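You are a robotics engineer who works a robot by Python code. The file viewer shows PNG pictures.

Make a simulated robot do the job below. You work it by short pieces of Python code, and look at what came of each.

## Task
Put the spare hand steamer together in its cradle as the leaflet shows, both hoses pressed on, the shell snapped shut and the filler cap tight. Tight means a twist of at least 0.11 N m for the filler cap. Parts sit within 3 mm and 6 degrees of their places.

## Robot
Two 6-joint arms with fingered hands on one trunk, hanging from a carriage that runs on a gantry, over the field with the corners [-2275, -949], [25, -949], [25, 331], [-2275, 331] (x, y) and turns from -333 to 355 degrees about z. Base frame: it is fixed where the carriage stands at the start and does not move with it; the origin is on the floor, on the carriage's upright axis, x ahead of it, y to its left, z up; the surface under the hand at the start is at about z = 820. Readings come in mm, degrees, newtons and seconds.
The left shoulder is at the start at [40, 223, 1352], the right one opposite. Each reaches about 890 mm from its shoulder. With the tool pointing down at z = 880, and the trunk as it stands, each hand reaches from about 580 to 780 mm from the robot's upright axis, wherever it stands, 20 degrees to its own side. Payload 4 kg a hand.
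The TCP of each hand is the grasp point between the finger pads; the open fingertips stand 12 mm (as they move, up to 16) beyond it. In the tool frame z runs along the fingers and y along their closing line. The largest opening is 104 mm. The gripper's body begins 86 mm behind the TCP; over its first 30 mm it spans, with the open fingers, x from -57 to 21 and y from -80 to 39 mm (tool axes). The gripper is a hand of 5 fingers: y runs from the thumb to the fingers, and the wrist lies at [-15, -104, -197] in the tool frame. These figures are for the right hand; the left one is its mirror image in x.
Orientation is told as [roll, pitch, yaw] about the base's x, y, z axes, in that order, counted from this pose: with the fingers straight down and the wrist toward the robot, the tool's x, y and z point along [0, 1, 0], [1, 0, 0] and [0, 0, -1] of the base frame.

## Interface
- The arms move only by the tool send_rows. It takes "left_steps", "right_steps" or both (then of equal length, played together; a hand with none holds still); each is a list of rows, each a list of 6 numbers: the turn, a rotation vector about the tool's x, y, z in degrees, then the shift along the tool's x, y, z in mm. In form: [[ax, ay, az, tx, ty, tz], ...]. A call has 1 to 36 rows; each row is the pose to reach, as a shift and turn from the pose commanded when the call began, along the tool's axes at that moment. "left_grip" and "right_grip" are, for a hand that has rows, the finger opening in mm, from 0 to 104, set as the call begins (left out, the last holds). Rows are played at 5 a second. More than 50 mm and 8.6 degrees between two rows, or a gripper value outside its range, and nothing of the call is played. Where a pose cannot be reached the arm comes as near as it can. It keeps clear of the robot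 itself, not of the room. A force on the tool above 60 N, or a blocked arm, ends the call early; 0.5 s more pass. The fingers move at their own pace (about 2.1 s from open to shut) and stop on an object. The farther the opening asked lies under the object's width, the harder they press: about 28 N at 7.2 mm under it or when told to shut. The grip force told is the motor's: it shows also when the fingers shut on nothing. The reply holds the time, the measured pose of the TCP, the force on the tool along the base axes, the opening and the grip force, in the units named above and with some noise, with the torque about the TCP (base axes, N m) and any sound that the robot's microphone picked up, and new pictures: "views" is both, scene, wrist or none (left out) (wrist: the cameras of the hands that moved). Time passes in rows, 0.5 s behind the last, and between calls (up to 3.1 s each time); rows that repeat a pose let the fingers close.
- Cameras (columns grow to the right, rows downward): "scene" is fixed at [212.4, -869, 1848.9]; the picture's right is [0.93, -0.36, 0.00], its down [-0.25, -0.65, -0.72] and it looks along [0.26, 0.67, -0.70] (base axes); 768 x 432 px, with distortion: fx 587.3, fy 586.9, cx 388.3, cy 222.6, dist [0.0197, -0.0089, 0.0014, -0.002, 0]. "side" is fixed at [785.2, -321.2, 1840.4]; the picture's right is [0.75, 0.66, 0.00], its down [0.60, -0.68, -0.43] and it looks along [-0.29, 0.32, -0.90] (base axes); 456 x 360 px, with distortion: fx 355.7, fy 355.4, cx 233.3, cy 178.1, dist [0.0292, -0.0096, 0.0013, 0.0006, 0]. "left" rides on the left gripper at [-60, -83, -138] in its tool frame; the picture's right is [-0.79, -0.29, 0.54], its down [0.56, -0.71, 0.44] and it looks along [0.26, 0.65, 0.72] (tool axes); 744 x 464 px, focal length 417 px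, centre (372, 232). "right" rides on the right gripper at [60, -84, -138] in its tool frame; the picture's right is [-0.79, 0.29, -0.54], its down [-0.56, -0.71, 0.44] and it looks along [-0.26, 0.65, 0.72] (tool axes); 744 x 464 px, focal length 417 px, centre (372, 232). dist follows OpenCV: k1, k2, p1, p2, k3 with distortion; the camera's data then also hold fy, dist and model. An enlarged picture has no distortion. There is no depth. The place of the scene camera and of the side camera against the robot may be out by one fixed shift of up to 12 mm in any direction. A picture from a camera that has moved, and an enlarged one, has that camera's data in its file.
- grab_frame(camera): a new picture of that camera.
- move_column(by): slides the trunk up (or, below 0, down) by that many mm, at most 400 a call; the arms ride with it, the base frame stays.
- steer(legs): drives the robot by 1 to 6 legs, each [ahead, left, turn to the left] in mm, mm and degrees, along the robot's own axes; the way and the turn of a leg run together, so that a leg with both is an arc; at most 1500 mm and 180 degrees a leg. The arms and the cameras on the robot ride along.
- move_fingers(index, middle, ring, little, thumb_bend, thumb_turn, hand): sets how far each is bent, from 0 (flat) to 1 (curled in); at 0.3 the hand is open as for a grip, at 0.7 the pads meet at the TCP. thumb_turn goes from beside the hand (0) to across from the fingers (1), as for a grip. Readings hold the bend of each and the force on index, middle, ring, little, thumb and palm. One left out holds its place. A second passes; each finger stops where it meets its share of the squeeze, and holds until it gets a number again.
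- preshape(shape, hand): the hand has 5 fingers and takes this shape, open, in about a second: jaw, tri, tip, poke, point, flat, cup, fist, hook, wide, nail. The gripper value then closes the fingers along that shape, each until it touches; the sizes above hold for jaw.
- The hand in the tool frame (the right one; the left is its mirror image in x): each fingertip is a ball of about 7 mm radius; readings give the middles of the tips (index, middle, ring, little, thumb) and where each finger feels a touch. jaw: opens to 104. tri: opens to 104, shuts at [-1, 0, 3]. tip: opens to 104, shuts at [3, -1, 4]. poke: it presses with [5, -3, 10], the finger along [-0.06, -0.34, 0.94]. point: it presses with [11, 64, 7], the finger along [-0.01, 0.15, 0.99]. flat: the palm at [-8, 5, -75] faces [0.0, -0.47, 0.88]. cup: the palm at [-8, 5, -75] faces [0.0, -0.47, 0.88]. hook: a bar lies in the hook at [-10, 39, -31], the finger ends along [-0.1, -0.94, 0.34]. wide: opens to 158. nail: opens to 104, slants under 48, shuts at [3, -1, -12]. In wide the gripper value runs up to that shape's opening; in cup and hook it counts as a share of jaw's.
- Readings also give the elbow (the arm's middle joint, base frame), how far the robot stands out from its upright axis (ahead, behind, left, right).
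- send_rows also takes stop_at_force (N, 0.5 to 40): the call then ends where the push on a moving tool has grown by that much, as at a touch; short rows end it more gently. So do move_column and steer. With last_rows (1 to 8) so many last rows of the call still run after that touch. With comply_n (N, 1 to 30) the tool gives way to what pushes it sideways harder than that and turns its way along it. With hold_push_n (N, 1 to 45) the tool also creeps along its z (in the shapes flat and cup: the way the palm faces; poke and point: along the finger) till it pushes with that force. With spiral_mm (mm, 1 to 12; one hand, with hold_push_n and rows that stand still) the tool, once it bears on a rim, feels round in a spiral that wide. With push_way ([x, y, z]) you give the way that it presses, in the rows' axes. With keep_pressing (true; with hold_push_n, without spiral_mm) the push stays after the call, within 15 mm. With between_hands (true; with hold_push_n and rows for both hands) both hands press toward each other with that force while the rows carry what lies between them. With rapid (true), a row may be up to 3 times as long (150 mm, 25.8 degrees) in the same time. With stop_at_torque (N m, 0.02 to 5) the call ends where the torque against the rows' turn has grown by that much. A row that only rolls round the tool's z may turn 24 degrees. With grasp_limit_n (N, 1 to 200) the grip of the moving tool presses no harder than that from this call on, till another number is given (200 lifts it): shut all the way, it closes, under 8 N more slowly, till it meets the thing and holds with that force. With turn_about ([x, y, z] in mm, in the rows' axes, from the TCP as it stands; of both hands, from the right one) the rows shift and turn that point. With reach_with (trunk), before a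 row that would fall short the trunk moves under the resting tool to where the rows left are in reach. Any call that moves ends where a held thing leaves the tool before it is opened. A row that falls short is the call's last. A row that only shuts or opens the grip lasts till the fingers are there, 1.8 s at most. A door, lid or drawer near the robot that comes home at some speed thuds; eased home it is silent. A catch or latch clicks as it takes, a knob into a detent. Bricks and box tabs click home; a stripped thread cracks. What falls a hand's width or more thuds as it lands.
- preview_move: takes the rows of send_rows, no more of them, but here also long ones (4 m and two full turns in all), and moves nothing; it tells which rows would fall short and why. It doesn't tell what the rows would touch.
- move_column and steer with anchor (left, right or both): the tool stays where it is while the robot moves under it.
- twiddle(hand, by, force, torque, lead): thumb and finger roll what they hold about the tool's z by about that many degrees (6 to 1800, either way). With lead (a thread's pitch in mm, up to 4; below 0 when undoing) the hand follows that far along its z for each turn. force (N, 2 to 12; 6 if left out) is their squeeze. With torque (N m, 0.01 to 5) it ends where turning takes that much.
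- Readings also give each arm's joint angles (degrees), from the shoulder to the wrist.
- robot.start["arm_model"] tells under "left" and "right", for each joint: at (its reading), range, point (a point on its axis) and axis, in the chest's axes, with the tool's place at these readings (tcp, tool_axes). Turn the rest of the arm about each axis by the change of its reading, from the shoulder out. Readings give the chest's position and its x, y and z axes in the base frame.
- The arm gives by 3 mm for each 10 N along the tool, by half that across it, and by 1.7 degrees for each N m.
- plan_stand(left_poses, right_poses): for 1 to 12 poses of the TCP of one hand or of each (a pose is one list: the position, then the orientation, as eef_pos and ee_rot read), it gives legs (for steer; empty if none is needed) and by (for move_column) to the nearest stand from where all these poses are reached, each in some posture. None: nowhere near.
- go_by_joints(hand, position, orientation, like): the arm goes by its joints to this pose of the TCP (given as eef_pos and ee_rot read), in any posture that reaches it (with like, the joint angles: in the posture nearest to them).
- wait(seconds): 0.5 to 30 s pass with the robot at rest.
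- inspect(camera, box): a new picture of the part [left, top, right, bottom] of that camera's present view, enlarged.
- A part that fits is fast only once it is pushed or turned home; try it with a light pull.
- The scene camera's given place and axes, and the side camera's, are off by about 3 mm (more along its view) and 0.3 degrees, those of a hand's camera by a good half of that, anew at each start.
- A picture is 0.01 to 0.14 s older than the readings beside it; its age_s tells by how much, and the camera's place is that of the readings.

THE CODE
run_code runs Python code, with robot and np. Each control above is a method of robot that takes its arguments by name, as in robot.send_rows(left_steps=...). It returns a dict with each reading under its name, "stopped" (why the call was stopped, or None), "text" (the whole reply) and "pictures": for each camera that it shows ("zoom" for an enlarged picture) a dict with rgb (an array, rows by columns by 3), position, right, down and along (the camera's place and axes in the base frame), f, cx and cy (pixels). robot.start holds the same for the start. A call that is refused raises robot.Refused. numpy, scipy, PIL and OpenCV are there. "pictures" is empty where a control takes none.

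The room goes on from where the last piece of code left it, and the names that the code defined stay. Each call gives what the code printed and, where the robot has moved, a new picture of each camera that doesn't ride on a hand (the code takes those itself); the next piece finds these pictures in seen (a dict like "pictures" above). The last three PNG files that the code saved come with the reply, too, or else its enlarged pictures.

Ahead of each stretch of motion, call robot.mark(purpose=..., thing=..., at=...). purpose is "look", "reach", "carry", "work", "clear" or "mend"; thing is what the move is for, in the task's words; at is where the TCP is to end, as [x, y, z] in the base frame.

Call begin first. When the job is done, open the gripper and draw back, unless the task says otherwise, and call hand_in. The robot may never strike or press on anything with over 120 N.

Request:
begin()

```text
The code runs in /workdir/runs/start0.
time_s: 0.0
left_eef_pos: [507.5, 291.0, 1078.1]
left_ee_rot: [0.0, -0.1, 0.0]
left_contact_force: [-0.9, -0.2, 0.8]
left_torque: [0.0, -0.04, 0.01]
left_opening: 103.9
left_grasp_force: 0.0
left_shape: jaw
left_bend: [0.3, 0.3, 0.3, 0.3, 0.3, 0.98]
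left_finger forces: [0.1, 0.1, 0.0, 0.1, 0.0, 0.1]
left_fingertips: [[-10.6, 57.4, 2.5], [9.7, 58.2, 4.0], [31.1, 58.3, -0.1], [54.7, 54.6, -18.6], [-0.4, -58.7, 2.0]]
left_joint angles: [21.2, 5.5, 0.0, 122.3, 5.5, -106.4, 3.1]
left_elbow: [193.7, 256.4, 1045.1]
right_eef_pos: [591.1, -248.9, 1059.0]
right_ee_rot: [0.0, 0.1, 0.0]
right_contact_force: [-1.1, 0.0, 0.3]
right_torque: [-0.04, -0.01, -0.01]
right_opening: 103.7
right_grasp_force: 0.1
right_shape: jaw
right_bend: [0.3, 0.3, 0.3, 0.3, 0.3, 0.98]
right_finger forces: [0.1, 0.0, 0.0, 0.1, 0.0, 0.0]
right_fingertips: [[11.2, 57.6, 3.2], [-10.0, 59.1, 4.0], [-30.4, 59.0, 0.4], [-55.3, 54.8, -17.5], [0.5, -59.0, 1.5]]
right_joint angles: [30.4, -4.1, 0.0, 102.3, -4.1, -95.7, -0.9]
right_elbow: [241.1, -199.6, 1069.4]
trunk travel left (down, up): [-525.0, 275.0]
robot x, y, heading: [0.9, -3.8, -0.0]
stands out: [667.0, 94.0, 353.0, 311.0]
chest position: [0.4, -0.6, 1351.9]
chest axes: [[1.0, 0.0, 0.0], [0.0, 1.0, 0.0], [0.0, 0.0, 1.0]]
at 0 s; pictures: scene, side
```

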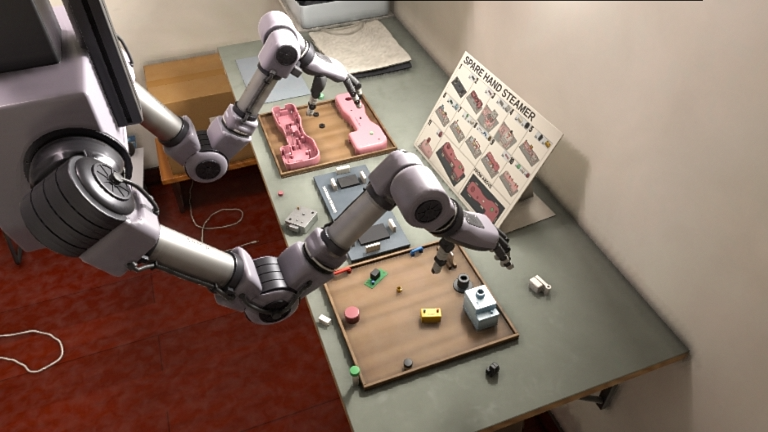

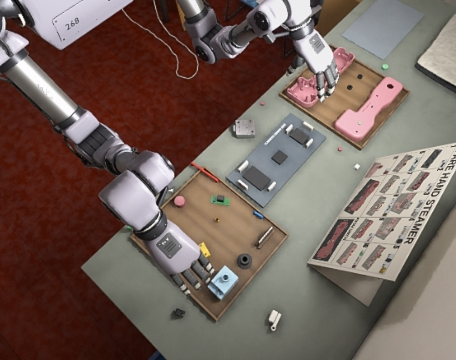

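```python
import numpy as np, cv2
from PIL import Image
print(robot.start.keys())
print(robot.start["arm_model"])
def save(p,name,scale=1):
    im=Image.fromarray(np.asarray(p['rgb']).astype('uint8'))
    if scale!=1: im=im.resize((int(im.width*scale),int(im.height*scale)),Image.LANCZOS)
    im.save(name); return name
r=robot.inspect(camera="scene",box=[405,40,575,235])
print(r['text'])
p=r['pictures']['zoom']; print({k:(v if k!='rgb' else v.shape) for k,v in p.items()})
save(p,'leaf.png')
r=robot.inspect(camera="side",box=[300,140,456,290])
save(r['pictures']['zoom'],'leaf_side.png')
```

```text
dict_keys(['stopped', 'text', 'time_s', 'left_eef_pos', 'left_ee_rot', 'left_contact_force', 'left_torque', 'left_opening', 'left_grasp_force', 'left_shape', 'left_bend', 'left_finger forces', 'left_fingertips', 'left_joint angles', 'left_elbow', 'right_eef_pos', 'right_ee_rot', 'right_contact_force', 'right_torque', 'right_opening', 'right_grasp_force', 'right_shape', 'right_bend', 'right_finger forces', 'right_fingertips', 'right_joint angles', 'right_elbow', 'trunk travel left (down, up)', 'robot x, y, heading', 'stands out', 'chest position', 'chest axes', 'pictures', 'arm_model'])
{'left': {'at': [21.2, 5.51, 0.0, 122.35, 5.52, -106.41, 3.06], 'range': [[-66.0, 170.0], [-23.0, 147.0], [0.0, 0.0], [2.0, 144.0], [-164.0, 164.0], [-115.0, 115.0], [-172.0, 172.0]], 'point': [[40.0, 152.4, 0.0], [40.0, 223.0, 0.0], [77.2, 232.9, -95.8], [192.1, 256.0, -308.4], [275.2, 253.4, -247.0], [402.9, 305.1, -76.5], [436.0, 305.1, -120.4]], 'axis': [[0.0, -1.0, 0.0], [0.9323, 0.0, 0.3617], [0.0, 0.0, 0.0], [0.0347, -0.9954, -0.0895], [-0.595, 0.0513, -0.8021], [-0.0427, -0.9986, -0.0323], [-0.6018, -0.0001, 0.7987]], 'slides': [False, False, False, False, False, False, False], 'tcp': [507.3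, 290.1, -273.8], 'tool_axes': [[0.0, 1.0, 0.0001], [1.0, 0.0, -0.0001], [-0.0001, 0.0001, -1.0]]}, 'right': {'at': [30.43, -4.07, 0.0, 102.29, -4.06, -95.69, -0.87], 'range': [[-66.0, 170.0], [-23.0, 147.0], [0.0, 0.0], [2.0, 144.0], [-164.0, 164.0], [-115.0, 115.0], [-172.0, 172.0]], 'point': [[40.0, -152.3, 0.0], [40.0, -223.0, 0.0], [92.2, -215.7, -88.8], [240.0, -198.6, -280.6], [333.1, -198.0, -235.8], [486.7, -263.7, -94.0], [519.8, -263.7, -137.9]], 'axis': [[0.0, -1.0, 0.0], [-0.8622, 0.0, -0.5065], [0.0, 0.0, 0.0], [0.0359, -0.9975, -0.0611], [0.735, -0.0151, 0.6779], [-0.0121, -0.9999, -0.0092], [0.6018, 0.0, -0.7986]], 'slides': [False, False, False, False, False, False, False], 'tcp': [591.2, -248.7, -291.2], 'tool_axes': [[0.0, 1.0, 0.0], [1.0, 0.0, 0.0], [0.0, 0.0, -1.0]]}}
2.23 times; it has an f, cx and cy of its own
{'position': array([ 212.4, -869. , 1848.9]), 'right': array([ 0.9347, -0.3555,  0.    ]), 'down': array([-0.2477, -0.6511, -0.7175]), 'along': array([ 0.2551,  0.6706, -0.6966]), 'f': 1310.1, 'cx': 157.0, 'cy': 407.4, 'age_s': 0.09, 'rgb': (435, 768, 3)}
at 0 s; pictures: leaf.png, leaf_side.png
```

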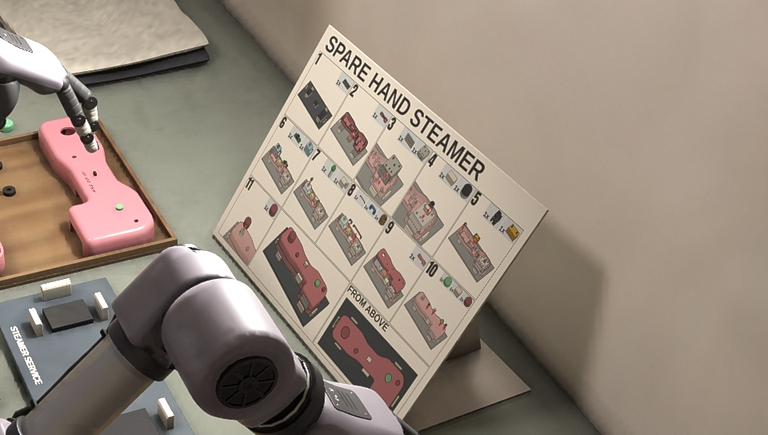

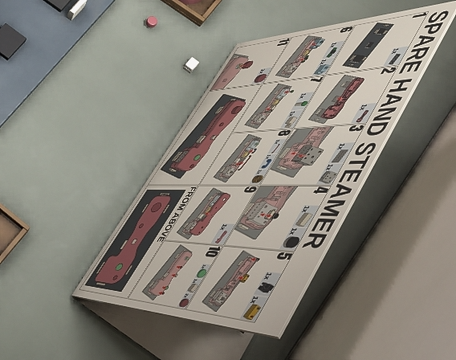

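```python
def A(x): return np.array(x,float)
def proj(p,P):
    P=np.atleast_2d(A(P))-A(p['position'])
    x=P@A(p['right']); y=P@A(p['down']); z=P@A(p['along'])
    x=x/z;y=y/z
    fy=p.get('fy',p['f'])
    if p.get('dist') is not None:
        k1,k2,p1,p2,k3=p['dist']; r2=x*x+y*y; s=1+k1*r2+k2*r2*r2+k3*r2**3
        x,y=x*s+2*p1*x*y+p2*(r2+2*x*x), y*s+p1*(r2+2*y*y)+2*p2*x*y
    return np.stack([p['f']*x+p['cx'],fy*y+p['cy']],-1)
def ray(p,uv):
    fy=p.get('fy',p['f'])
    x=(uv[0]-p['cx'])/p['f']; y=(uv[1]-p['cy'])/fy
    if p.get('dist') is not None:
        q=cv2.undistortPoints(np.array([[[x,y]]],float),np.eye(3),A(p['dist']))[0,0]; x,y=q
    d=A(p['along'])+x*A(p['right'])+y*A(p['down'])
    return A(p['position']),d/np.linalg.norm(d)
def onz(p,uv,z):
    o,d=ray(p,uv); return o+d*(z-o[2])/d[2]
def tri(*obs):
    M=np.zeros((3,3)); b=np.zeros(3); rs=[]
    for p,uv in obs:
        o,d=ray(p,uv); Q=np.eye(3)-np.outer(d,d); M+=Q; b+=Q@o; rs.append((o,Q))
    X=np.linalg.solve(M,b)
    return X,[round(float(np.linalg.norm(Q@(X-o))),1) for o,Q in rs]
def zoom(cam,box):
    return robot.inspect(camera=cam,box=[int(b) for b in box])['pictures']['zoom']
def grab(cam):
    r=robot.grab_frame(camera=cam); return list(r['pictures'].values())[0]
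S0=robot.start['pictures']
for k,p in S0.items(): print(k,{a:(v if a!='rgb' else v.shape) for a,v in p.items()})
L0=grab('left'); R0=grab('right')
print({a:(v if a!='rgb' else v.shape) for a,v in L0.items()})
save(L0,'l0.png'); save(R0,'r0.png')
z=zoom('scene',[420,60,548,132]); print({a:(v if a!='rgb' else v.shape) for a,v in z.items()}); save(z,'z.png')
```

```text
scene {'position': array([ 212.4, -869. , 1848.9]), 'right': array([ 0.9347, -0.3555,  0.    ]), 'down': array([-0.2477, -0.6511, -0.7175]), 'along': array([ 0.2551,  0.6706, -0.6966]), 'f': 587.3, 'cx': 388.3, 'cy': 222.6, 'fy': 586.9, 'dist': array([ 0.0197, -0.0089,  0.0014, -0.002 ,  0.    ]), 'model': 'radial', 'age_s': 0.09, 'rgb': (432, 768, 3)}
right {'position': array([ 508. , -190.2, 1200.6]), 'right': array([ 0.2883, -0.7881,  0.5439]), 'down': array([-0.7056, -0.5588, -0.4356]), 'along': array([ 0.6473, -0.2582, -0.7172]), 'f': 417.4, 'cx': 372.0, 'cy': 232.0, 'age_s': 0.098, 'rgb': (464, 744, 3)}
left {'position': array([ 424.1,  230. , 1214.9]), 'right': array([-0.2885, -0.7889, -0.5426]), 'down': array([-0.7061,  0.5581, -0.4359]), 'along': array([ 0.6467,  0.2573, -0.718 ]), 'f': 417.4, 'cx': 372.0, 'cy': 232.0, 'age_s': 0.083, 'rgb': (464, 744, 3)}
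side {'position': array([ 785.2, -321.2, 1840.4]), 'right': array([0.7478, 0.6639, 0.    ]), 'down': array([ 0.5994, -0.6752, -0.4299]), 'along': array([-0.2854,  0.3215, -0.9029]), 'f': 355.7, 'cx': 233.3, 'cy': 178.1, 'fy': 355.4, 'dist': array([ 0.0292, -0.0096,  0.0013,  0.0006,  0.    ]), 'model': 'radial', 'age_s': 0.097, 'rgb': (360, 456, 3)}
{'position': array([ 424.1,  230. , 1214.9]), 'right': array([-0.2885, -0.7889, -0.5426]), 'down': array([-0.7061,  0.5581, -0.4359]), 'along': array([ 0.6467,  0.2573, -0.718 ]), 'f': 417.4, 'cx': 372.0, 'cy': 232.0, 'age_s': 0.083, 'rgb': (464, 744, 3)}
{'position': array([ 212.4, -869. , 1848.9]), 'right': array([ 0.9347, -0.3555,  0.    ]), 'down': array([-0.2477, -0.6511, -0.7175]), 'along': array([ 0.2551,  0.6706, -0.6966]), 'f': 3521.8, 'cx': -190.3, 'cy': 977.4, 'age_s': 0.09, 'rgb': (435, 768, 3)}
at 0 s; pictures: l0.png, r0.png, z.png
```

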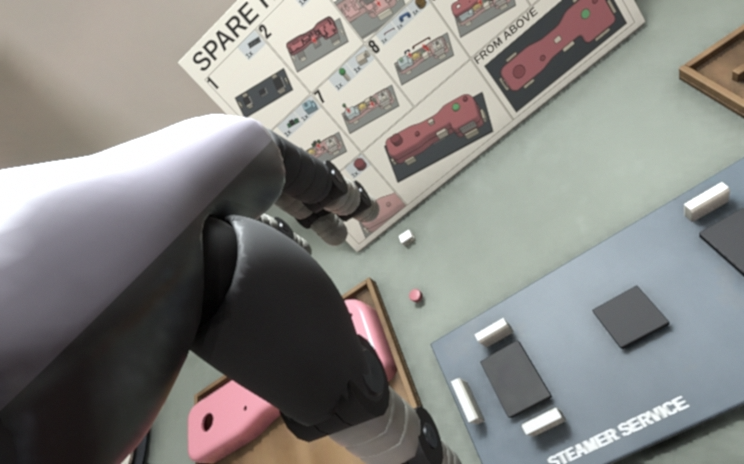

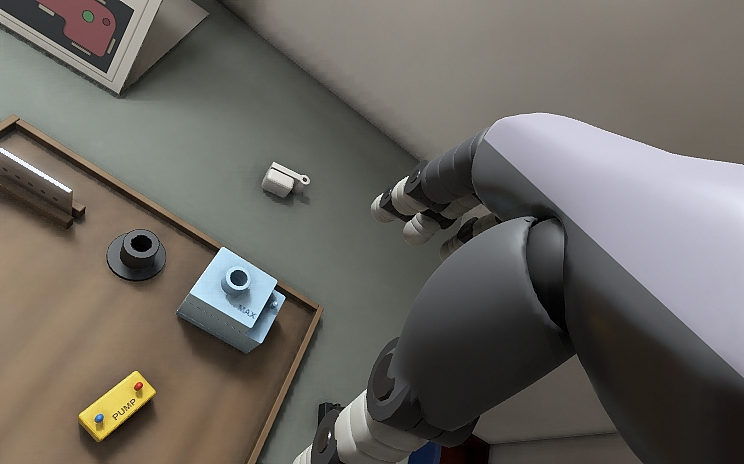

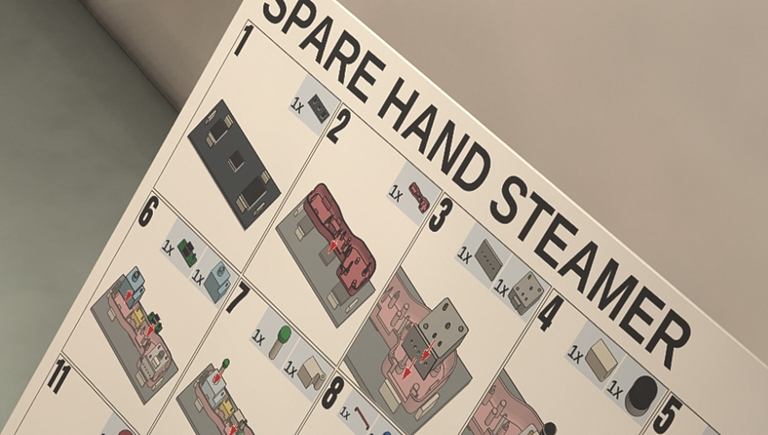

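```python
sc=S0['scene']; sd=S0['side']
zl=zoom('scene',[405,40,575,235]); zs=zoom('side',[300,140,456,290])
TL=tri((zl,(330,25)),(zs,(453,1)),(L0,(179,62))); TR=tri((zl,(547,210)),(zs,(278,338))); BL=tri((zl,(214,236)),(zs,(236,47)),(L0,(358,251)));BR=tri((zs,(72,297)),(R0,(119,94)))
print(TL,TR,BL,BR,sep='\n')
```

```text
(array([ 912.32908907,  407.85589253, 1083.9320402 ]), [6.9, 5.1, 2.8])
(array([ 948.00704587,  -12.3408475 , 1089.52066501]), [1.5, 1.5])
(array([767.14231197, 397.1154746 , 820.70316482]), [6.0, 4.3, 2.5])
(array([797.88275694, -23.83268481, 829.81283587]), [0.3, 0.3])
at 0 s; pictures: 007_zoom.png, 008_zoom.png
```

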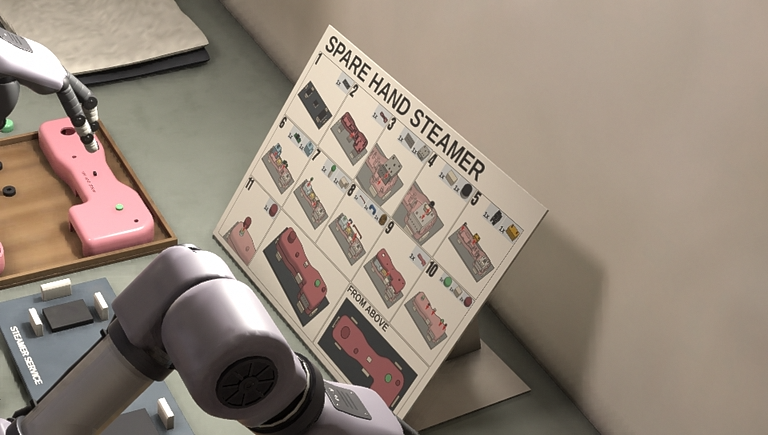

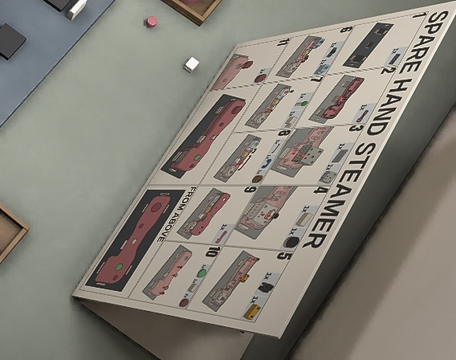

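```python
LO=TL[0]; LU=(TR[0]-TL[0]); LV=(BL[0]-TL[0])
CAMSZ={'scene':(768,432),'side':(456,360),'left':(744,464),'right':(744,464)}
def zoom_at(cam,P,fac=6,base=None):
    base=base or grab(cam)
    W,H=CAMSZ[cam]; uv=proj(base,P)[0]; w=W/fac;h=H/fac
    x0=min(max(uv[0]-w/2,0),W-w); y0=min(max(uv[1]-h/2,0),H-h)
    return zoom(cam,[x0,y0,x0+w,y0+h])
def rect(p,O,U,V,W,H):
    u,v=np.meshgrid((np.arange(W)+.5)/W,(np.arange(H)+.5)/H)
    P=O+u.reshape(-1,1)*U+v.reshape(-1,1)*V
    uv=proj(p,P).reshape(H,W,2).astype('float32')
    return cv2.remap(np.asarray(p['rgb']).astype('uint8'),uv[...,0],uv[...,1],cv2.INTER_CUBIC)
def panel(cam,u0,u1,v0,v1,base,W=700,fac=6):
    O=LO+u0*LU+v0*LV; U=(u1-u0)*LU; V=(v1-v0)*LV
    z=zoom_at(cam,O+U/2+V/2,fac,base)
    H=int(W*np.linalg.norm(V)/np.linalg.norm(U))
    return rect(z,O,U,V,W,H)
ims=[panel('scene',0.02+0.192*i,0.03+0.192*(i+1),0.11,0.42,sc,W=600) for i in range(5)]
Image.fromarray(np.hstack(ims[:3])).save('a.png')
ims2=[panel('scene',0.02+0.192*i,0.03+0.192*(i+1),0.39,0.70,sc,W=600) for i in range(5)]
Image.fromarray(np.hstack(ims[3:]+ims2[:1])).save('b.png')
Image.fromarray(np.hstack(ims2[1:4])).save('c.png')
```

```text
at 0 s; pictures: a.png, b.png, c.png
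```

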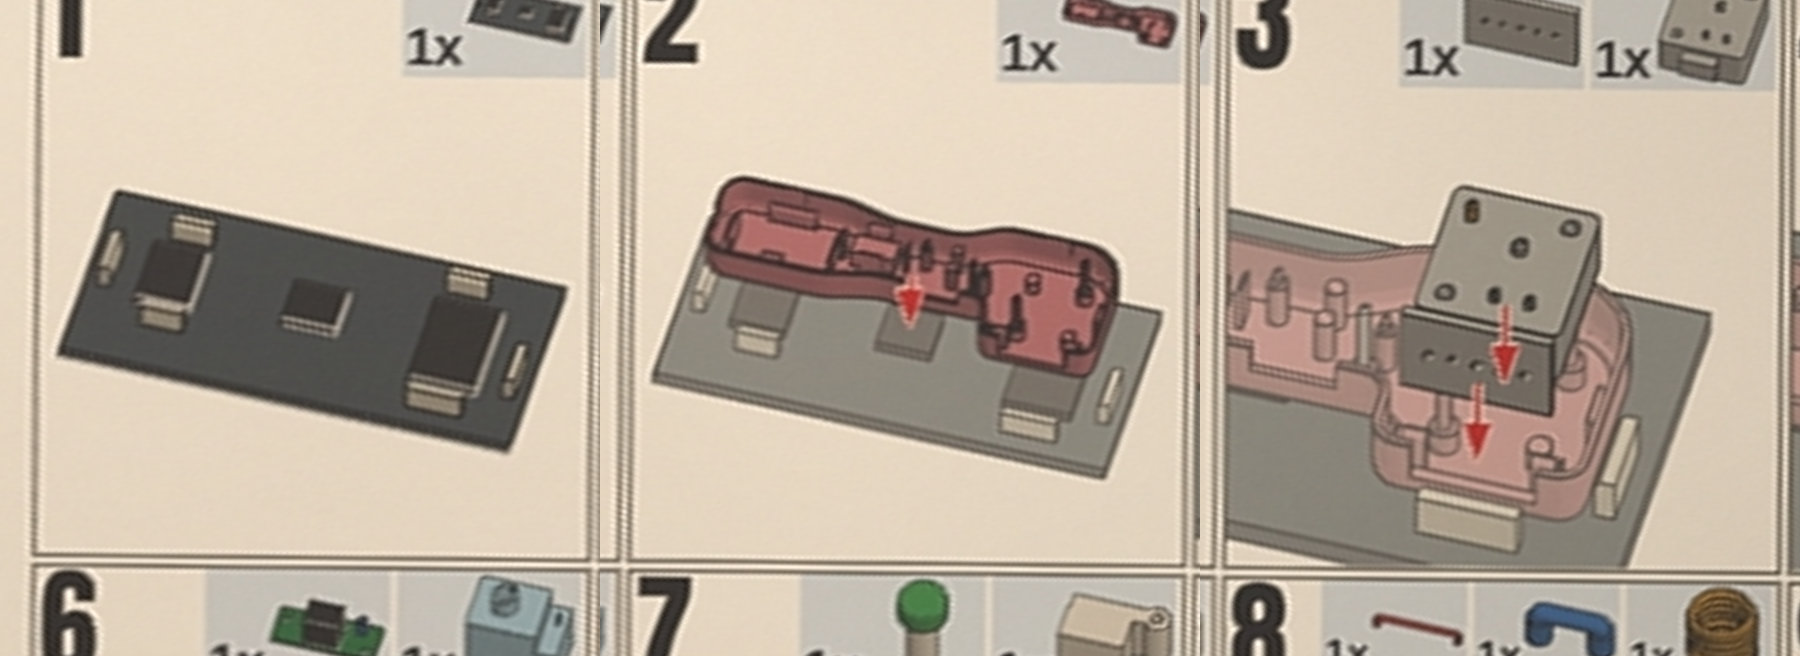

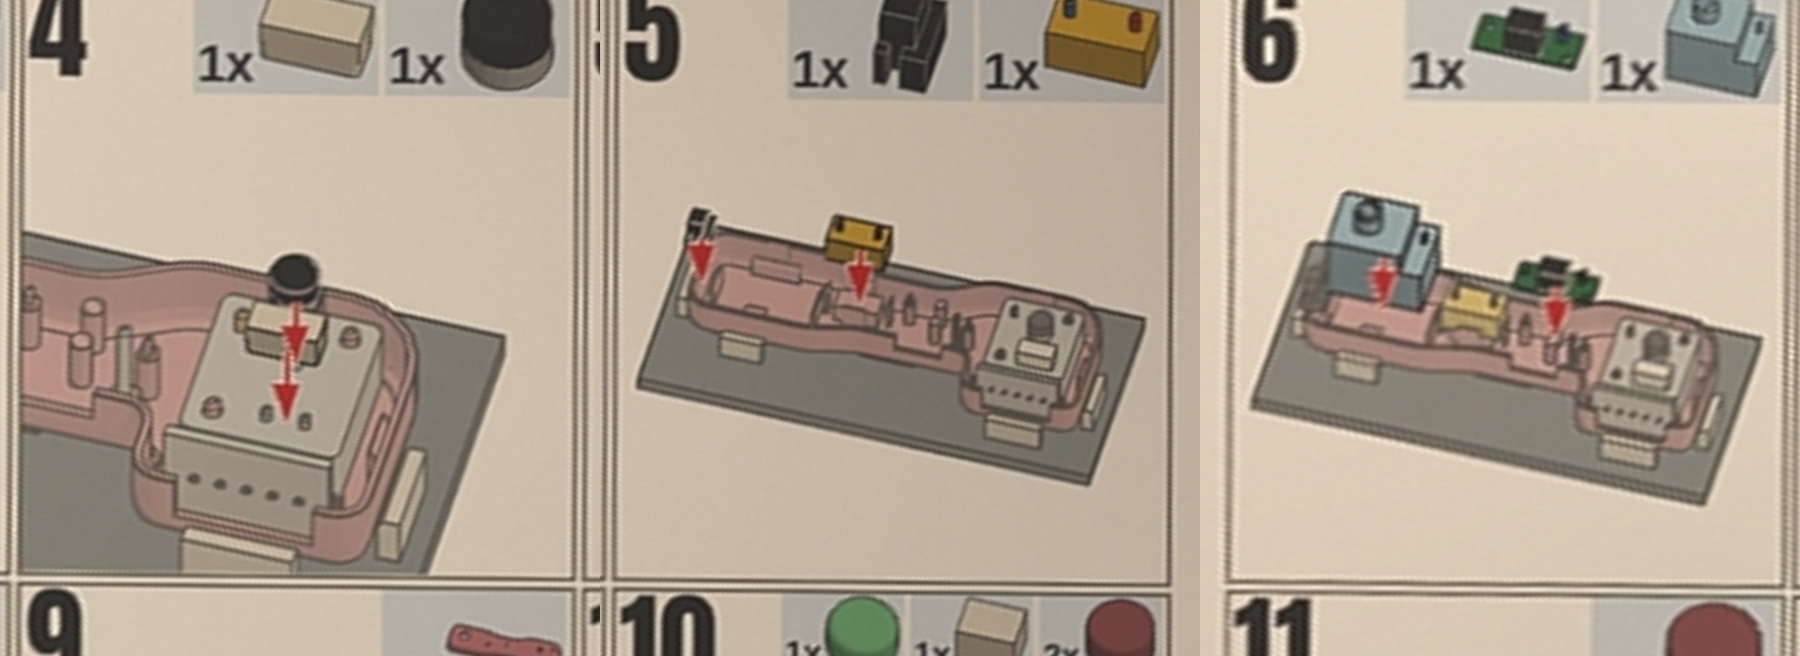

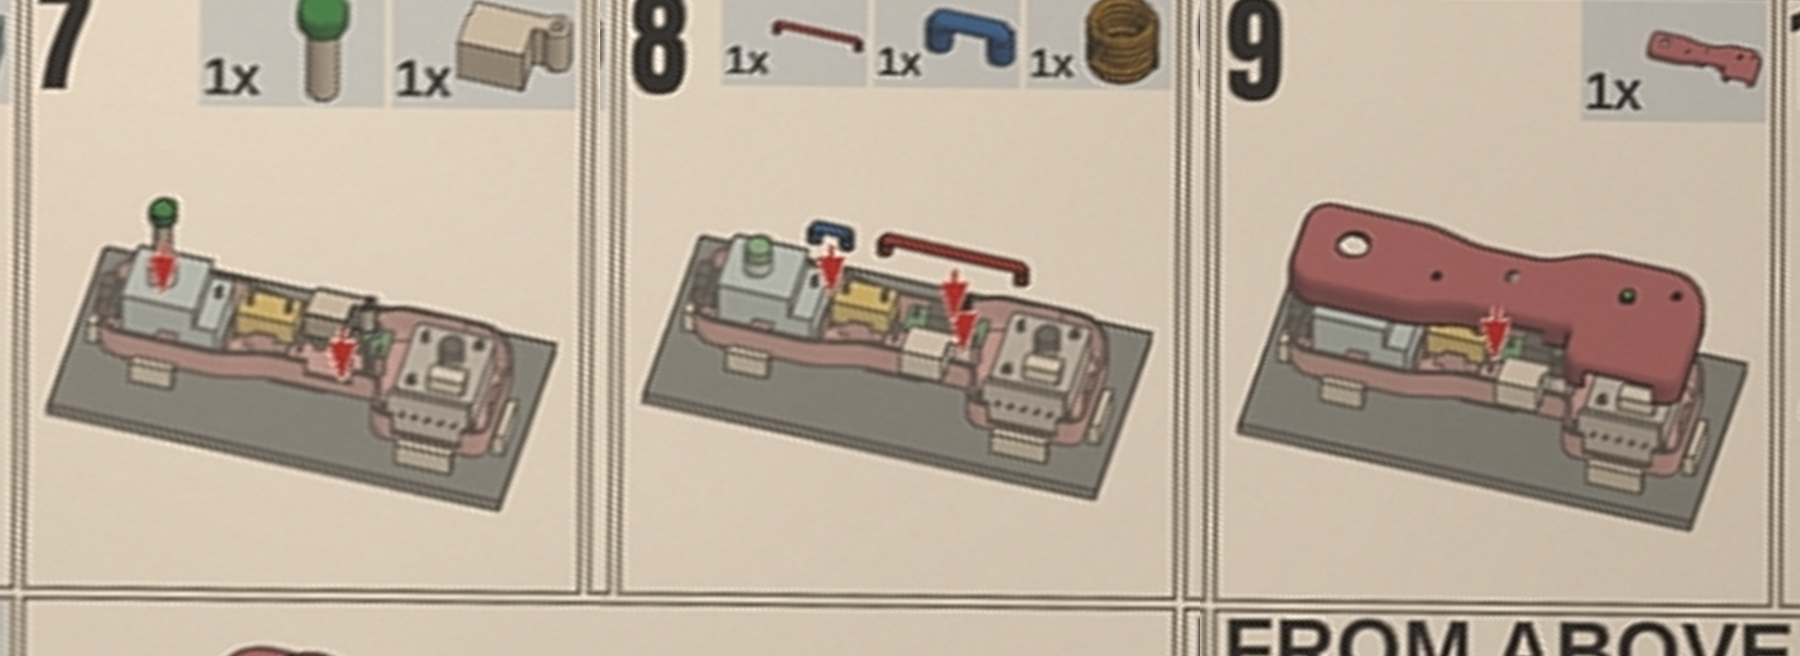

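```python
a=panel('scene',0.02+0.192*4,0.03+0.192*5,0.37,0.68,sc,W=700)
b=panel('scene',0.01,0.02+0.192+0.01,0.66,0.97,sc,W=700)
Image.fromarray(np.hstack([a[:740],b[:740]])).save('a.png')
Image.fromarray(panel('left',0.2,0.6,0.66,0.98,L0,W=1400,fac=3)).save('b.png')
Image.fromarray(panel('left',0.59,0.99,0.66,0.98,L0,W=1400,fac=3)).save('c.png')
```

```text
Traceback (most recent call last):
  File "code5", line 4, in <module>
    Image.fromarray(np.hstack([a[:740],b[:740]])).save('a.png')
                    ~~~~~~~~~^^^^^^^^^^^^^^^^^^^
ValueError: all the input array dimensions except for the concatenation axis must match exactly, but along dimension 0, the array at index 0 has size 740 and the array at index 1 has size 730
at 0 s; pictures: 019_zoom.png, 020_zoom.png
```

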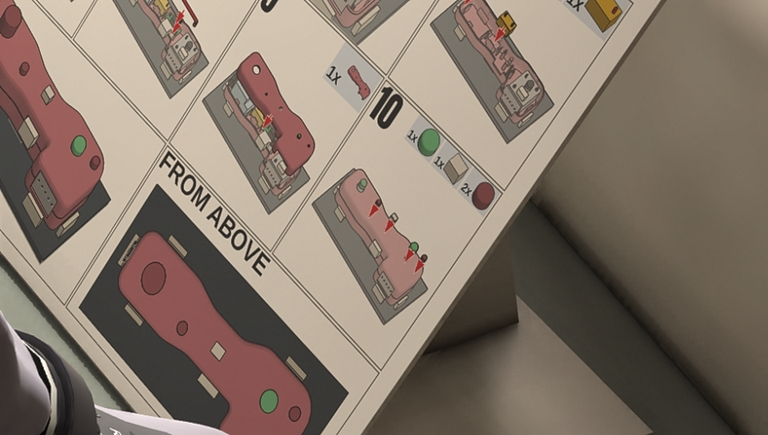

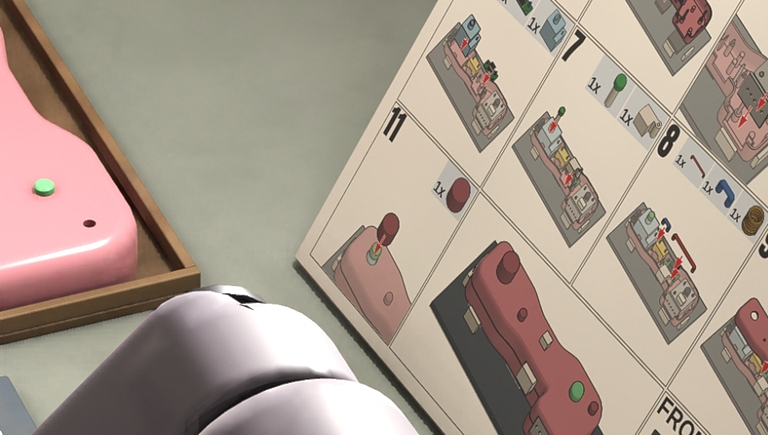

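```python
def hs(ims):
    H=max(i.shape[0] for i in ims)
    return np.hstack([np.pad(i,((0,H-i.shape[0]),(0,0),(0,0))) for i in ims])
def vs(ims):
    W=max(i.shape[1] for i in ims)
    return np.vstack([np.pad(i,((0,0),(0,W-i.shape[1]),(0,0))) for i in ims])
def sv(a,n): Image.fromarray(np.asarray(a).astype('uint8')).save(n)
sv(hs([a,b]),'a.png')
sv(panel('left',0.2,0.6,0.66,0.98,L0,W=1200,fac=3),'b.png')
sv(panel('left',0.59,0.99,0.66,0.98,L0,W=1200,fac=3),'c.png')
```

```text
at 0 s; pictures: a.png, b.png, c.png
```

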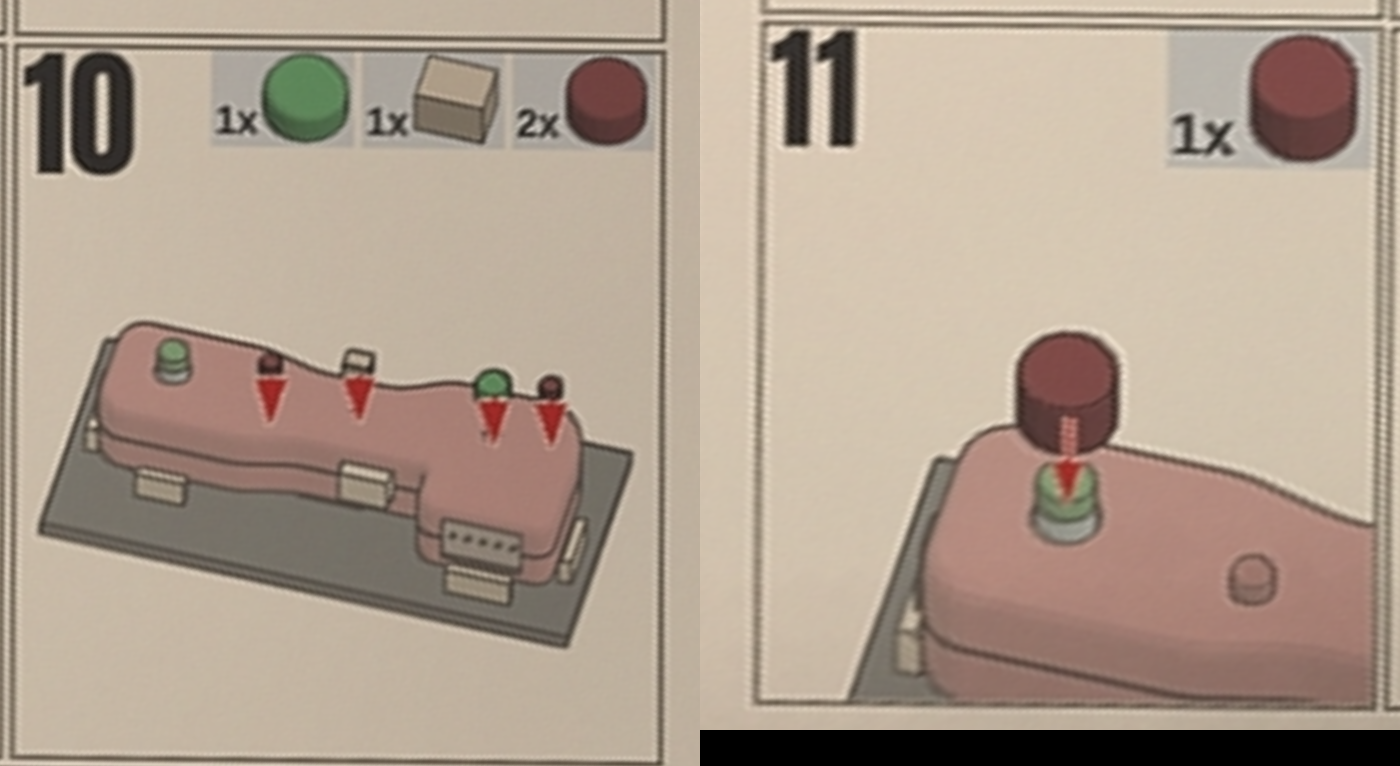

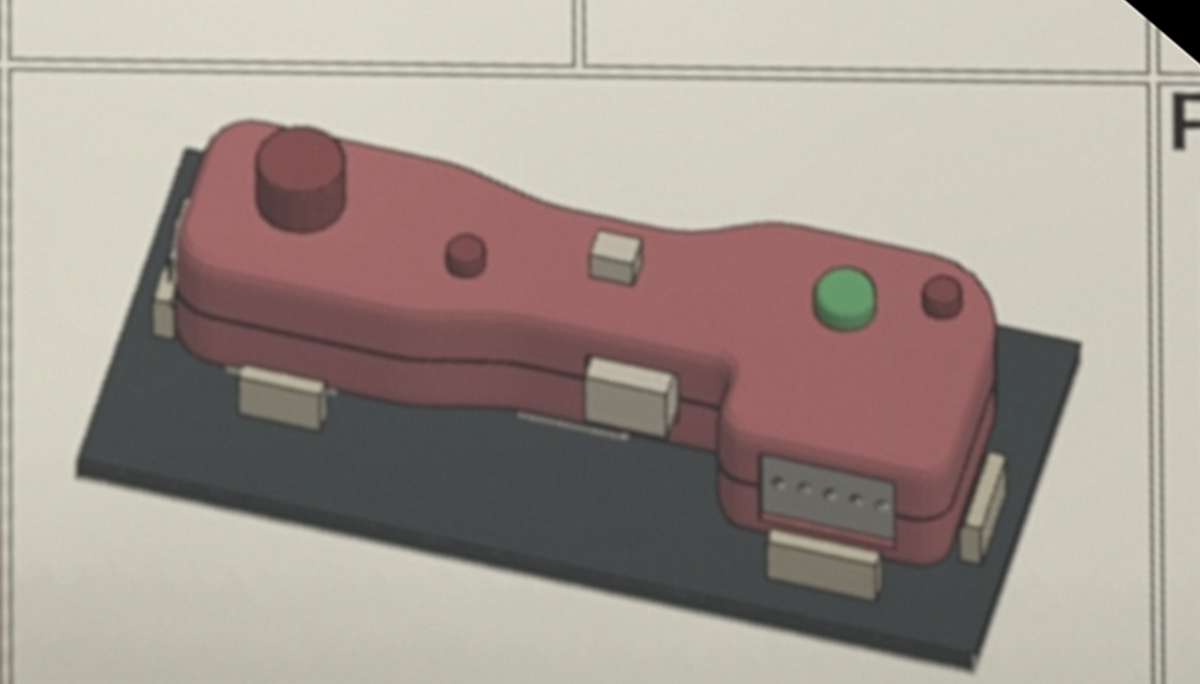

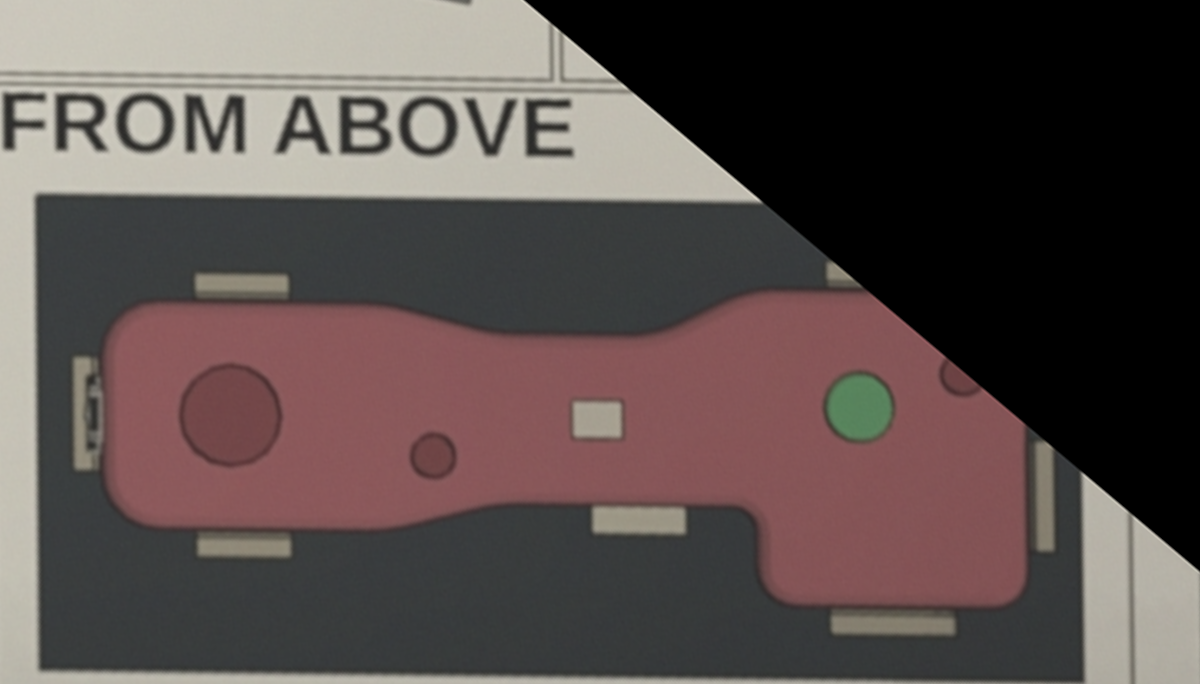

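```python
def zs_(cam,cx,cy,fac=6):
    W,H=CAMSZ[cam]; w=W/fac;h=H/fac
    x0=min(max(cx-w/2,0),W-w); y0=min(max(cy-h/2,0),H-h)
    return zoom(cam,[x0,y0,x0+w,y0+h])
Z={}
Z['s1']=zs_('scene',305,135); Z['s2']=zs_('scene',365,120); Z['s3']=zs_('scene',330,200); Z['s4']=zs_('scene',380,275); Z['s5']=zs_('scene',465,290); Z['s6']=zs_('scene',375,345)
sv(vs([hs([Z['s1']['rgb'],Z['s2']['rgb']]),hs([Z['s3']['rgb'],Z['s4']['rgb']])]),'a.png')
Z['s7']=zs_('scene',500,350);Z['s8']=zs_('scene',530,290)
sv(vs([hs([Z['s5']['rgb'],Z['s6']['rgb']]),hs([Z['s7']['rgb'],Z['s8']['rgb']])]),'b.png')
```

```text
at 0 s; pictures: a.png, b.png
```

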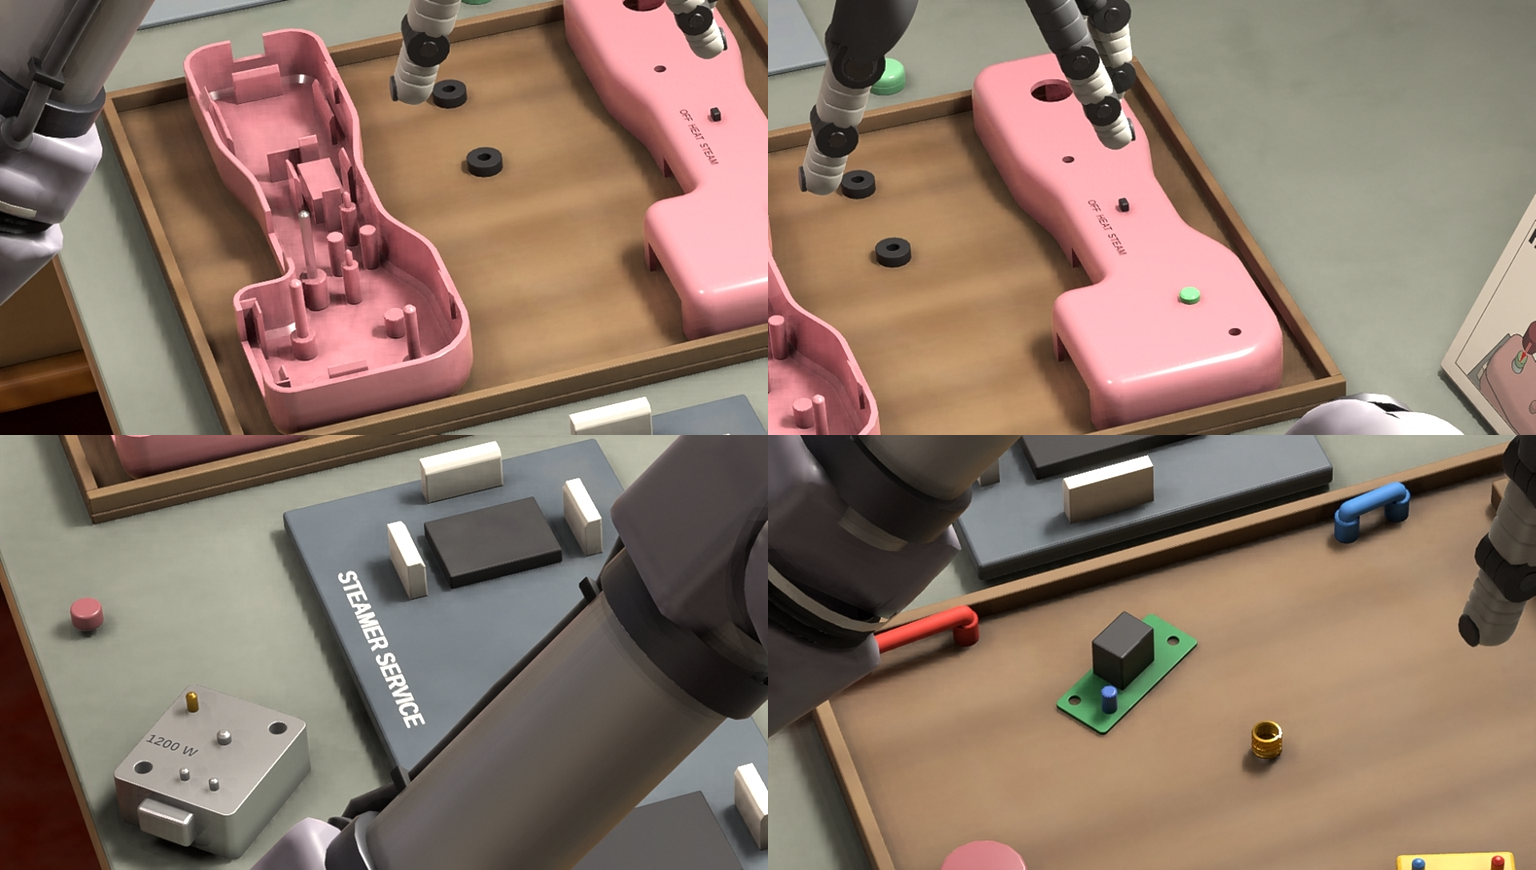

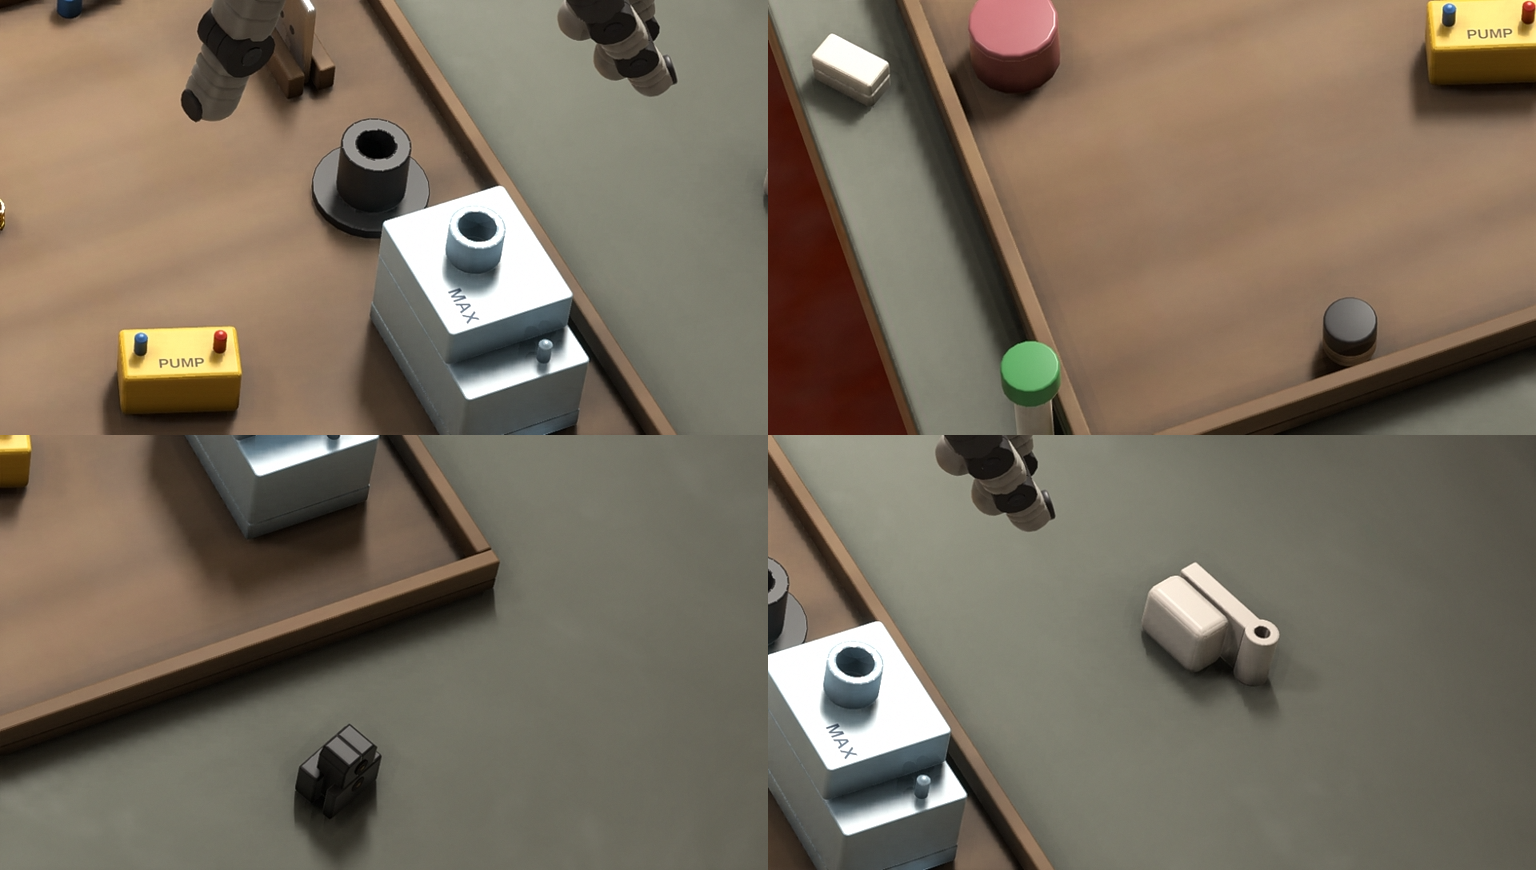

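```python
for k,(x,y) in {'d1':(315,85),'d2':(370,95),'d3':(290,140),'d4':(255,175),'d5':(245,130),'d6':(205,195),'d7':(250,240),'d8':(225,275),'d9':(350,150),'d10':(190,300),'d11':(270,315),'d12':(150,215)}.items():
    Z[k]=zs_('side',x,y)
sv(vs([hs([Z['d%d'%i]['rgb'] for i in (1,2,3)]),hs([Z['d%d'%i]['rgb'] for i in (4,5,6)])]),'a.png')
sv(vs([hs([Z['d%d'%i]['rgb'] for i in (7,8,9)]),hs([Z['d%d'%i]['rgb'] for i in (10,11,12)])]),'b.png')
print(Z['d1']['rgb'].shape)
```

```text
(360, 456, 3)
at 0 s; pictures: a.png, b.png
```

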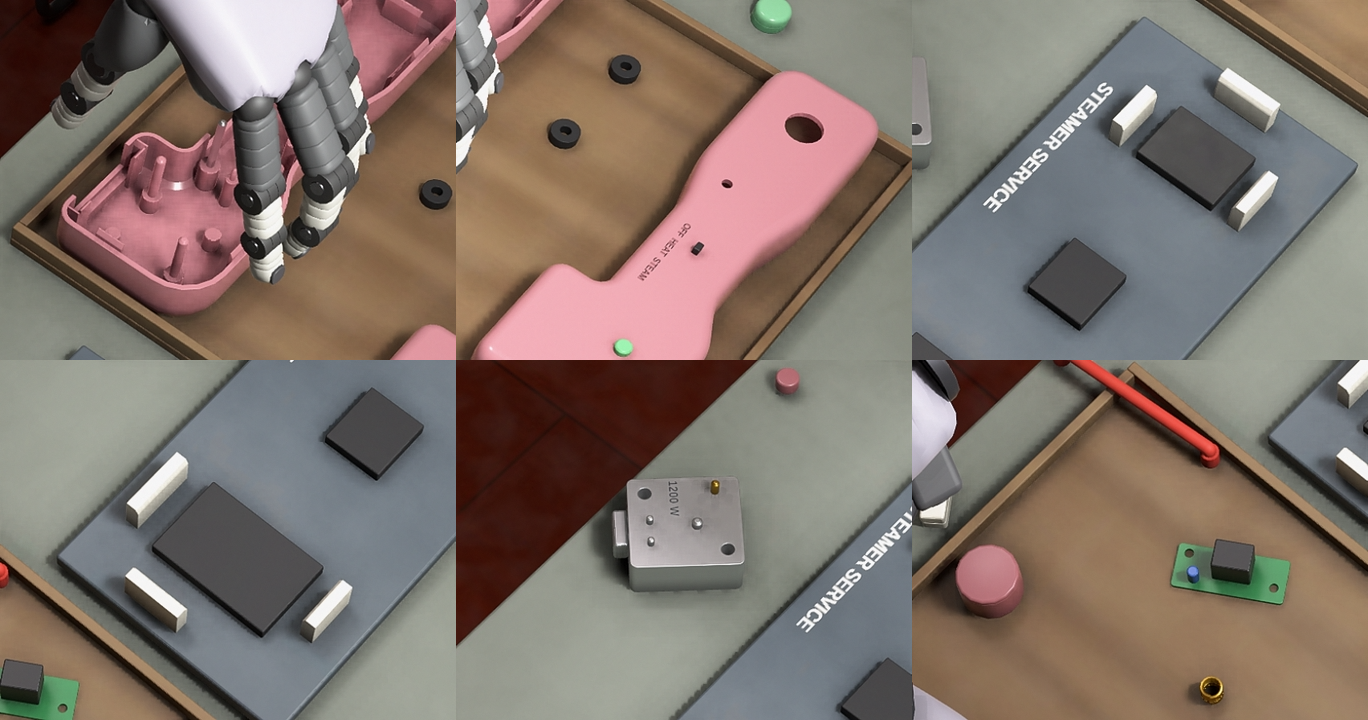

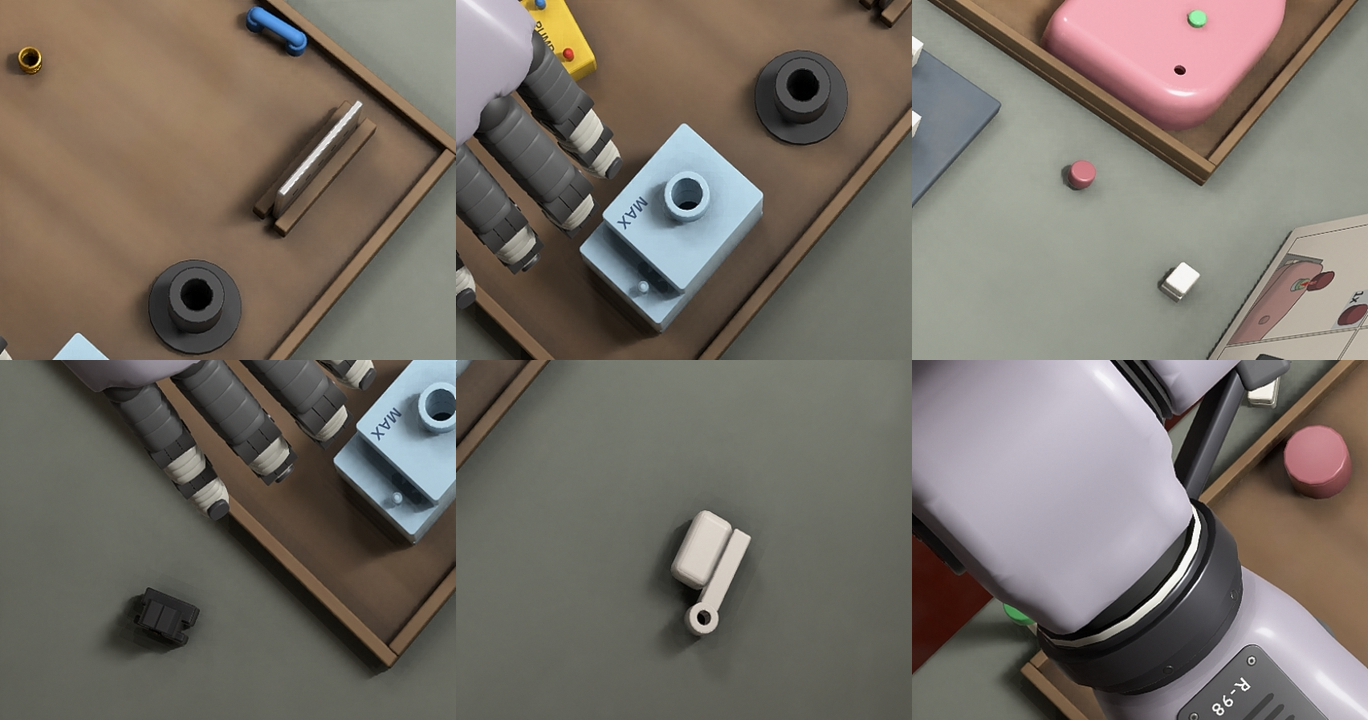

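```python
import time
Z['l1']=zs_('left',520,375,3); Z['l2']=zs_('left',680,270,3); Z['l3']=zs_('left',400,270,4)
Z['r1']=zs_('right',230,290,3); Z['r2']=zs_('right',100,400,4); Z['r3']=zs_('right',120,160,3)
sv(vs([hs([Z['l1']['rgb'],Z['l2']['rgb']]),hs([Z['l3']['rgb'],Z['r1']['rgb']])]),'a.png')
sv(hs([Z['r2']['rgb'],Z['r3']['rgb']]),'b.png')
print(Z['l1']['rgb'].shape)
```

```text
(464, 744, 3)
at 0 s; pictures: a.png, b.png
```

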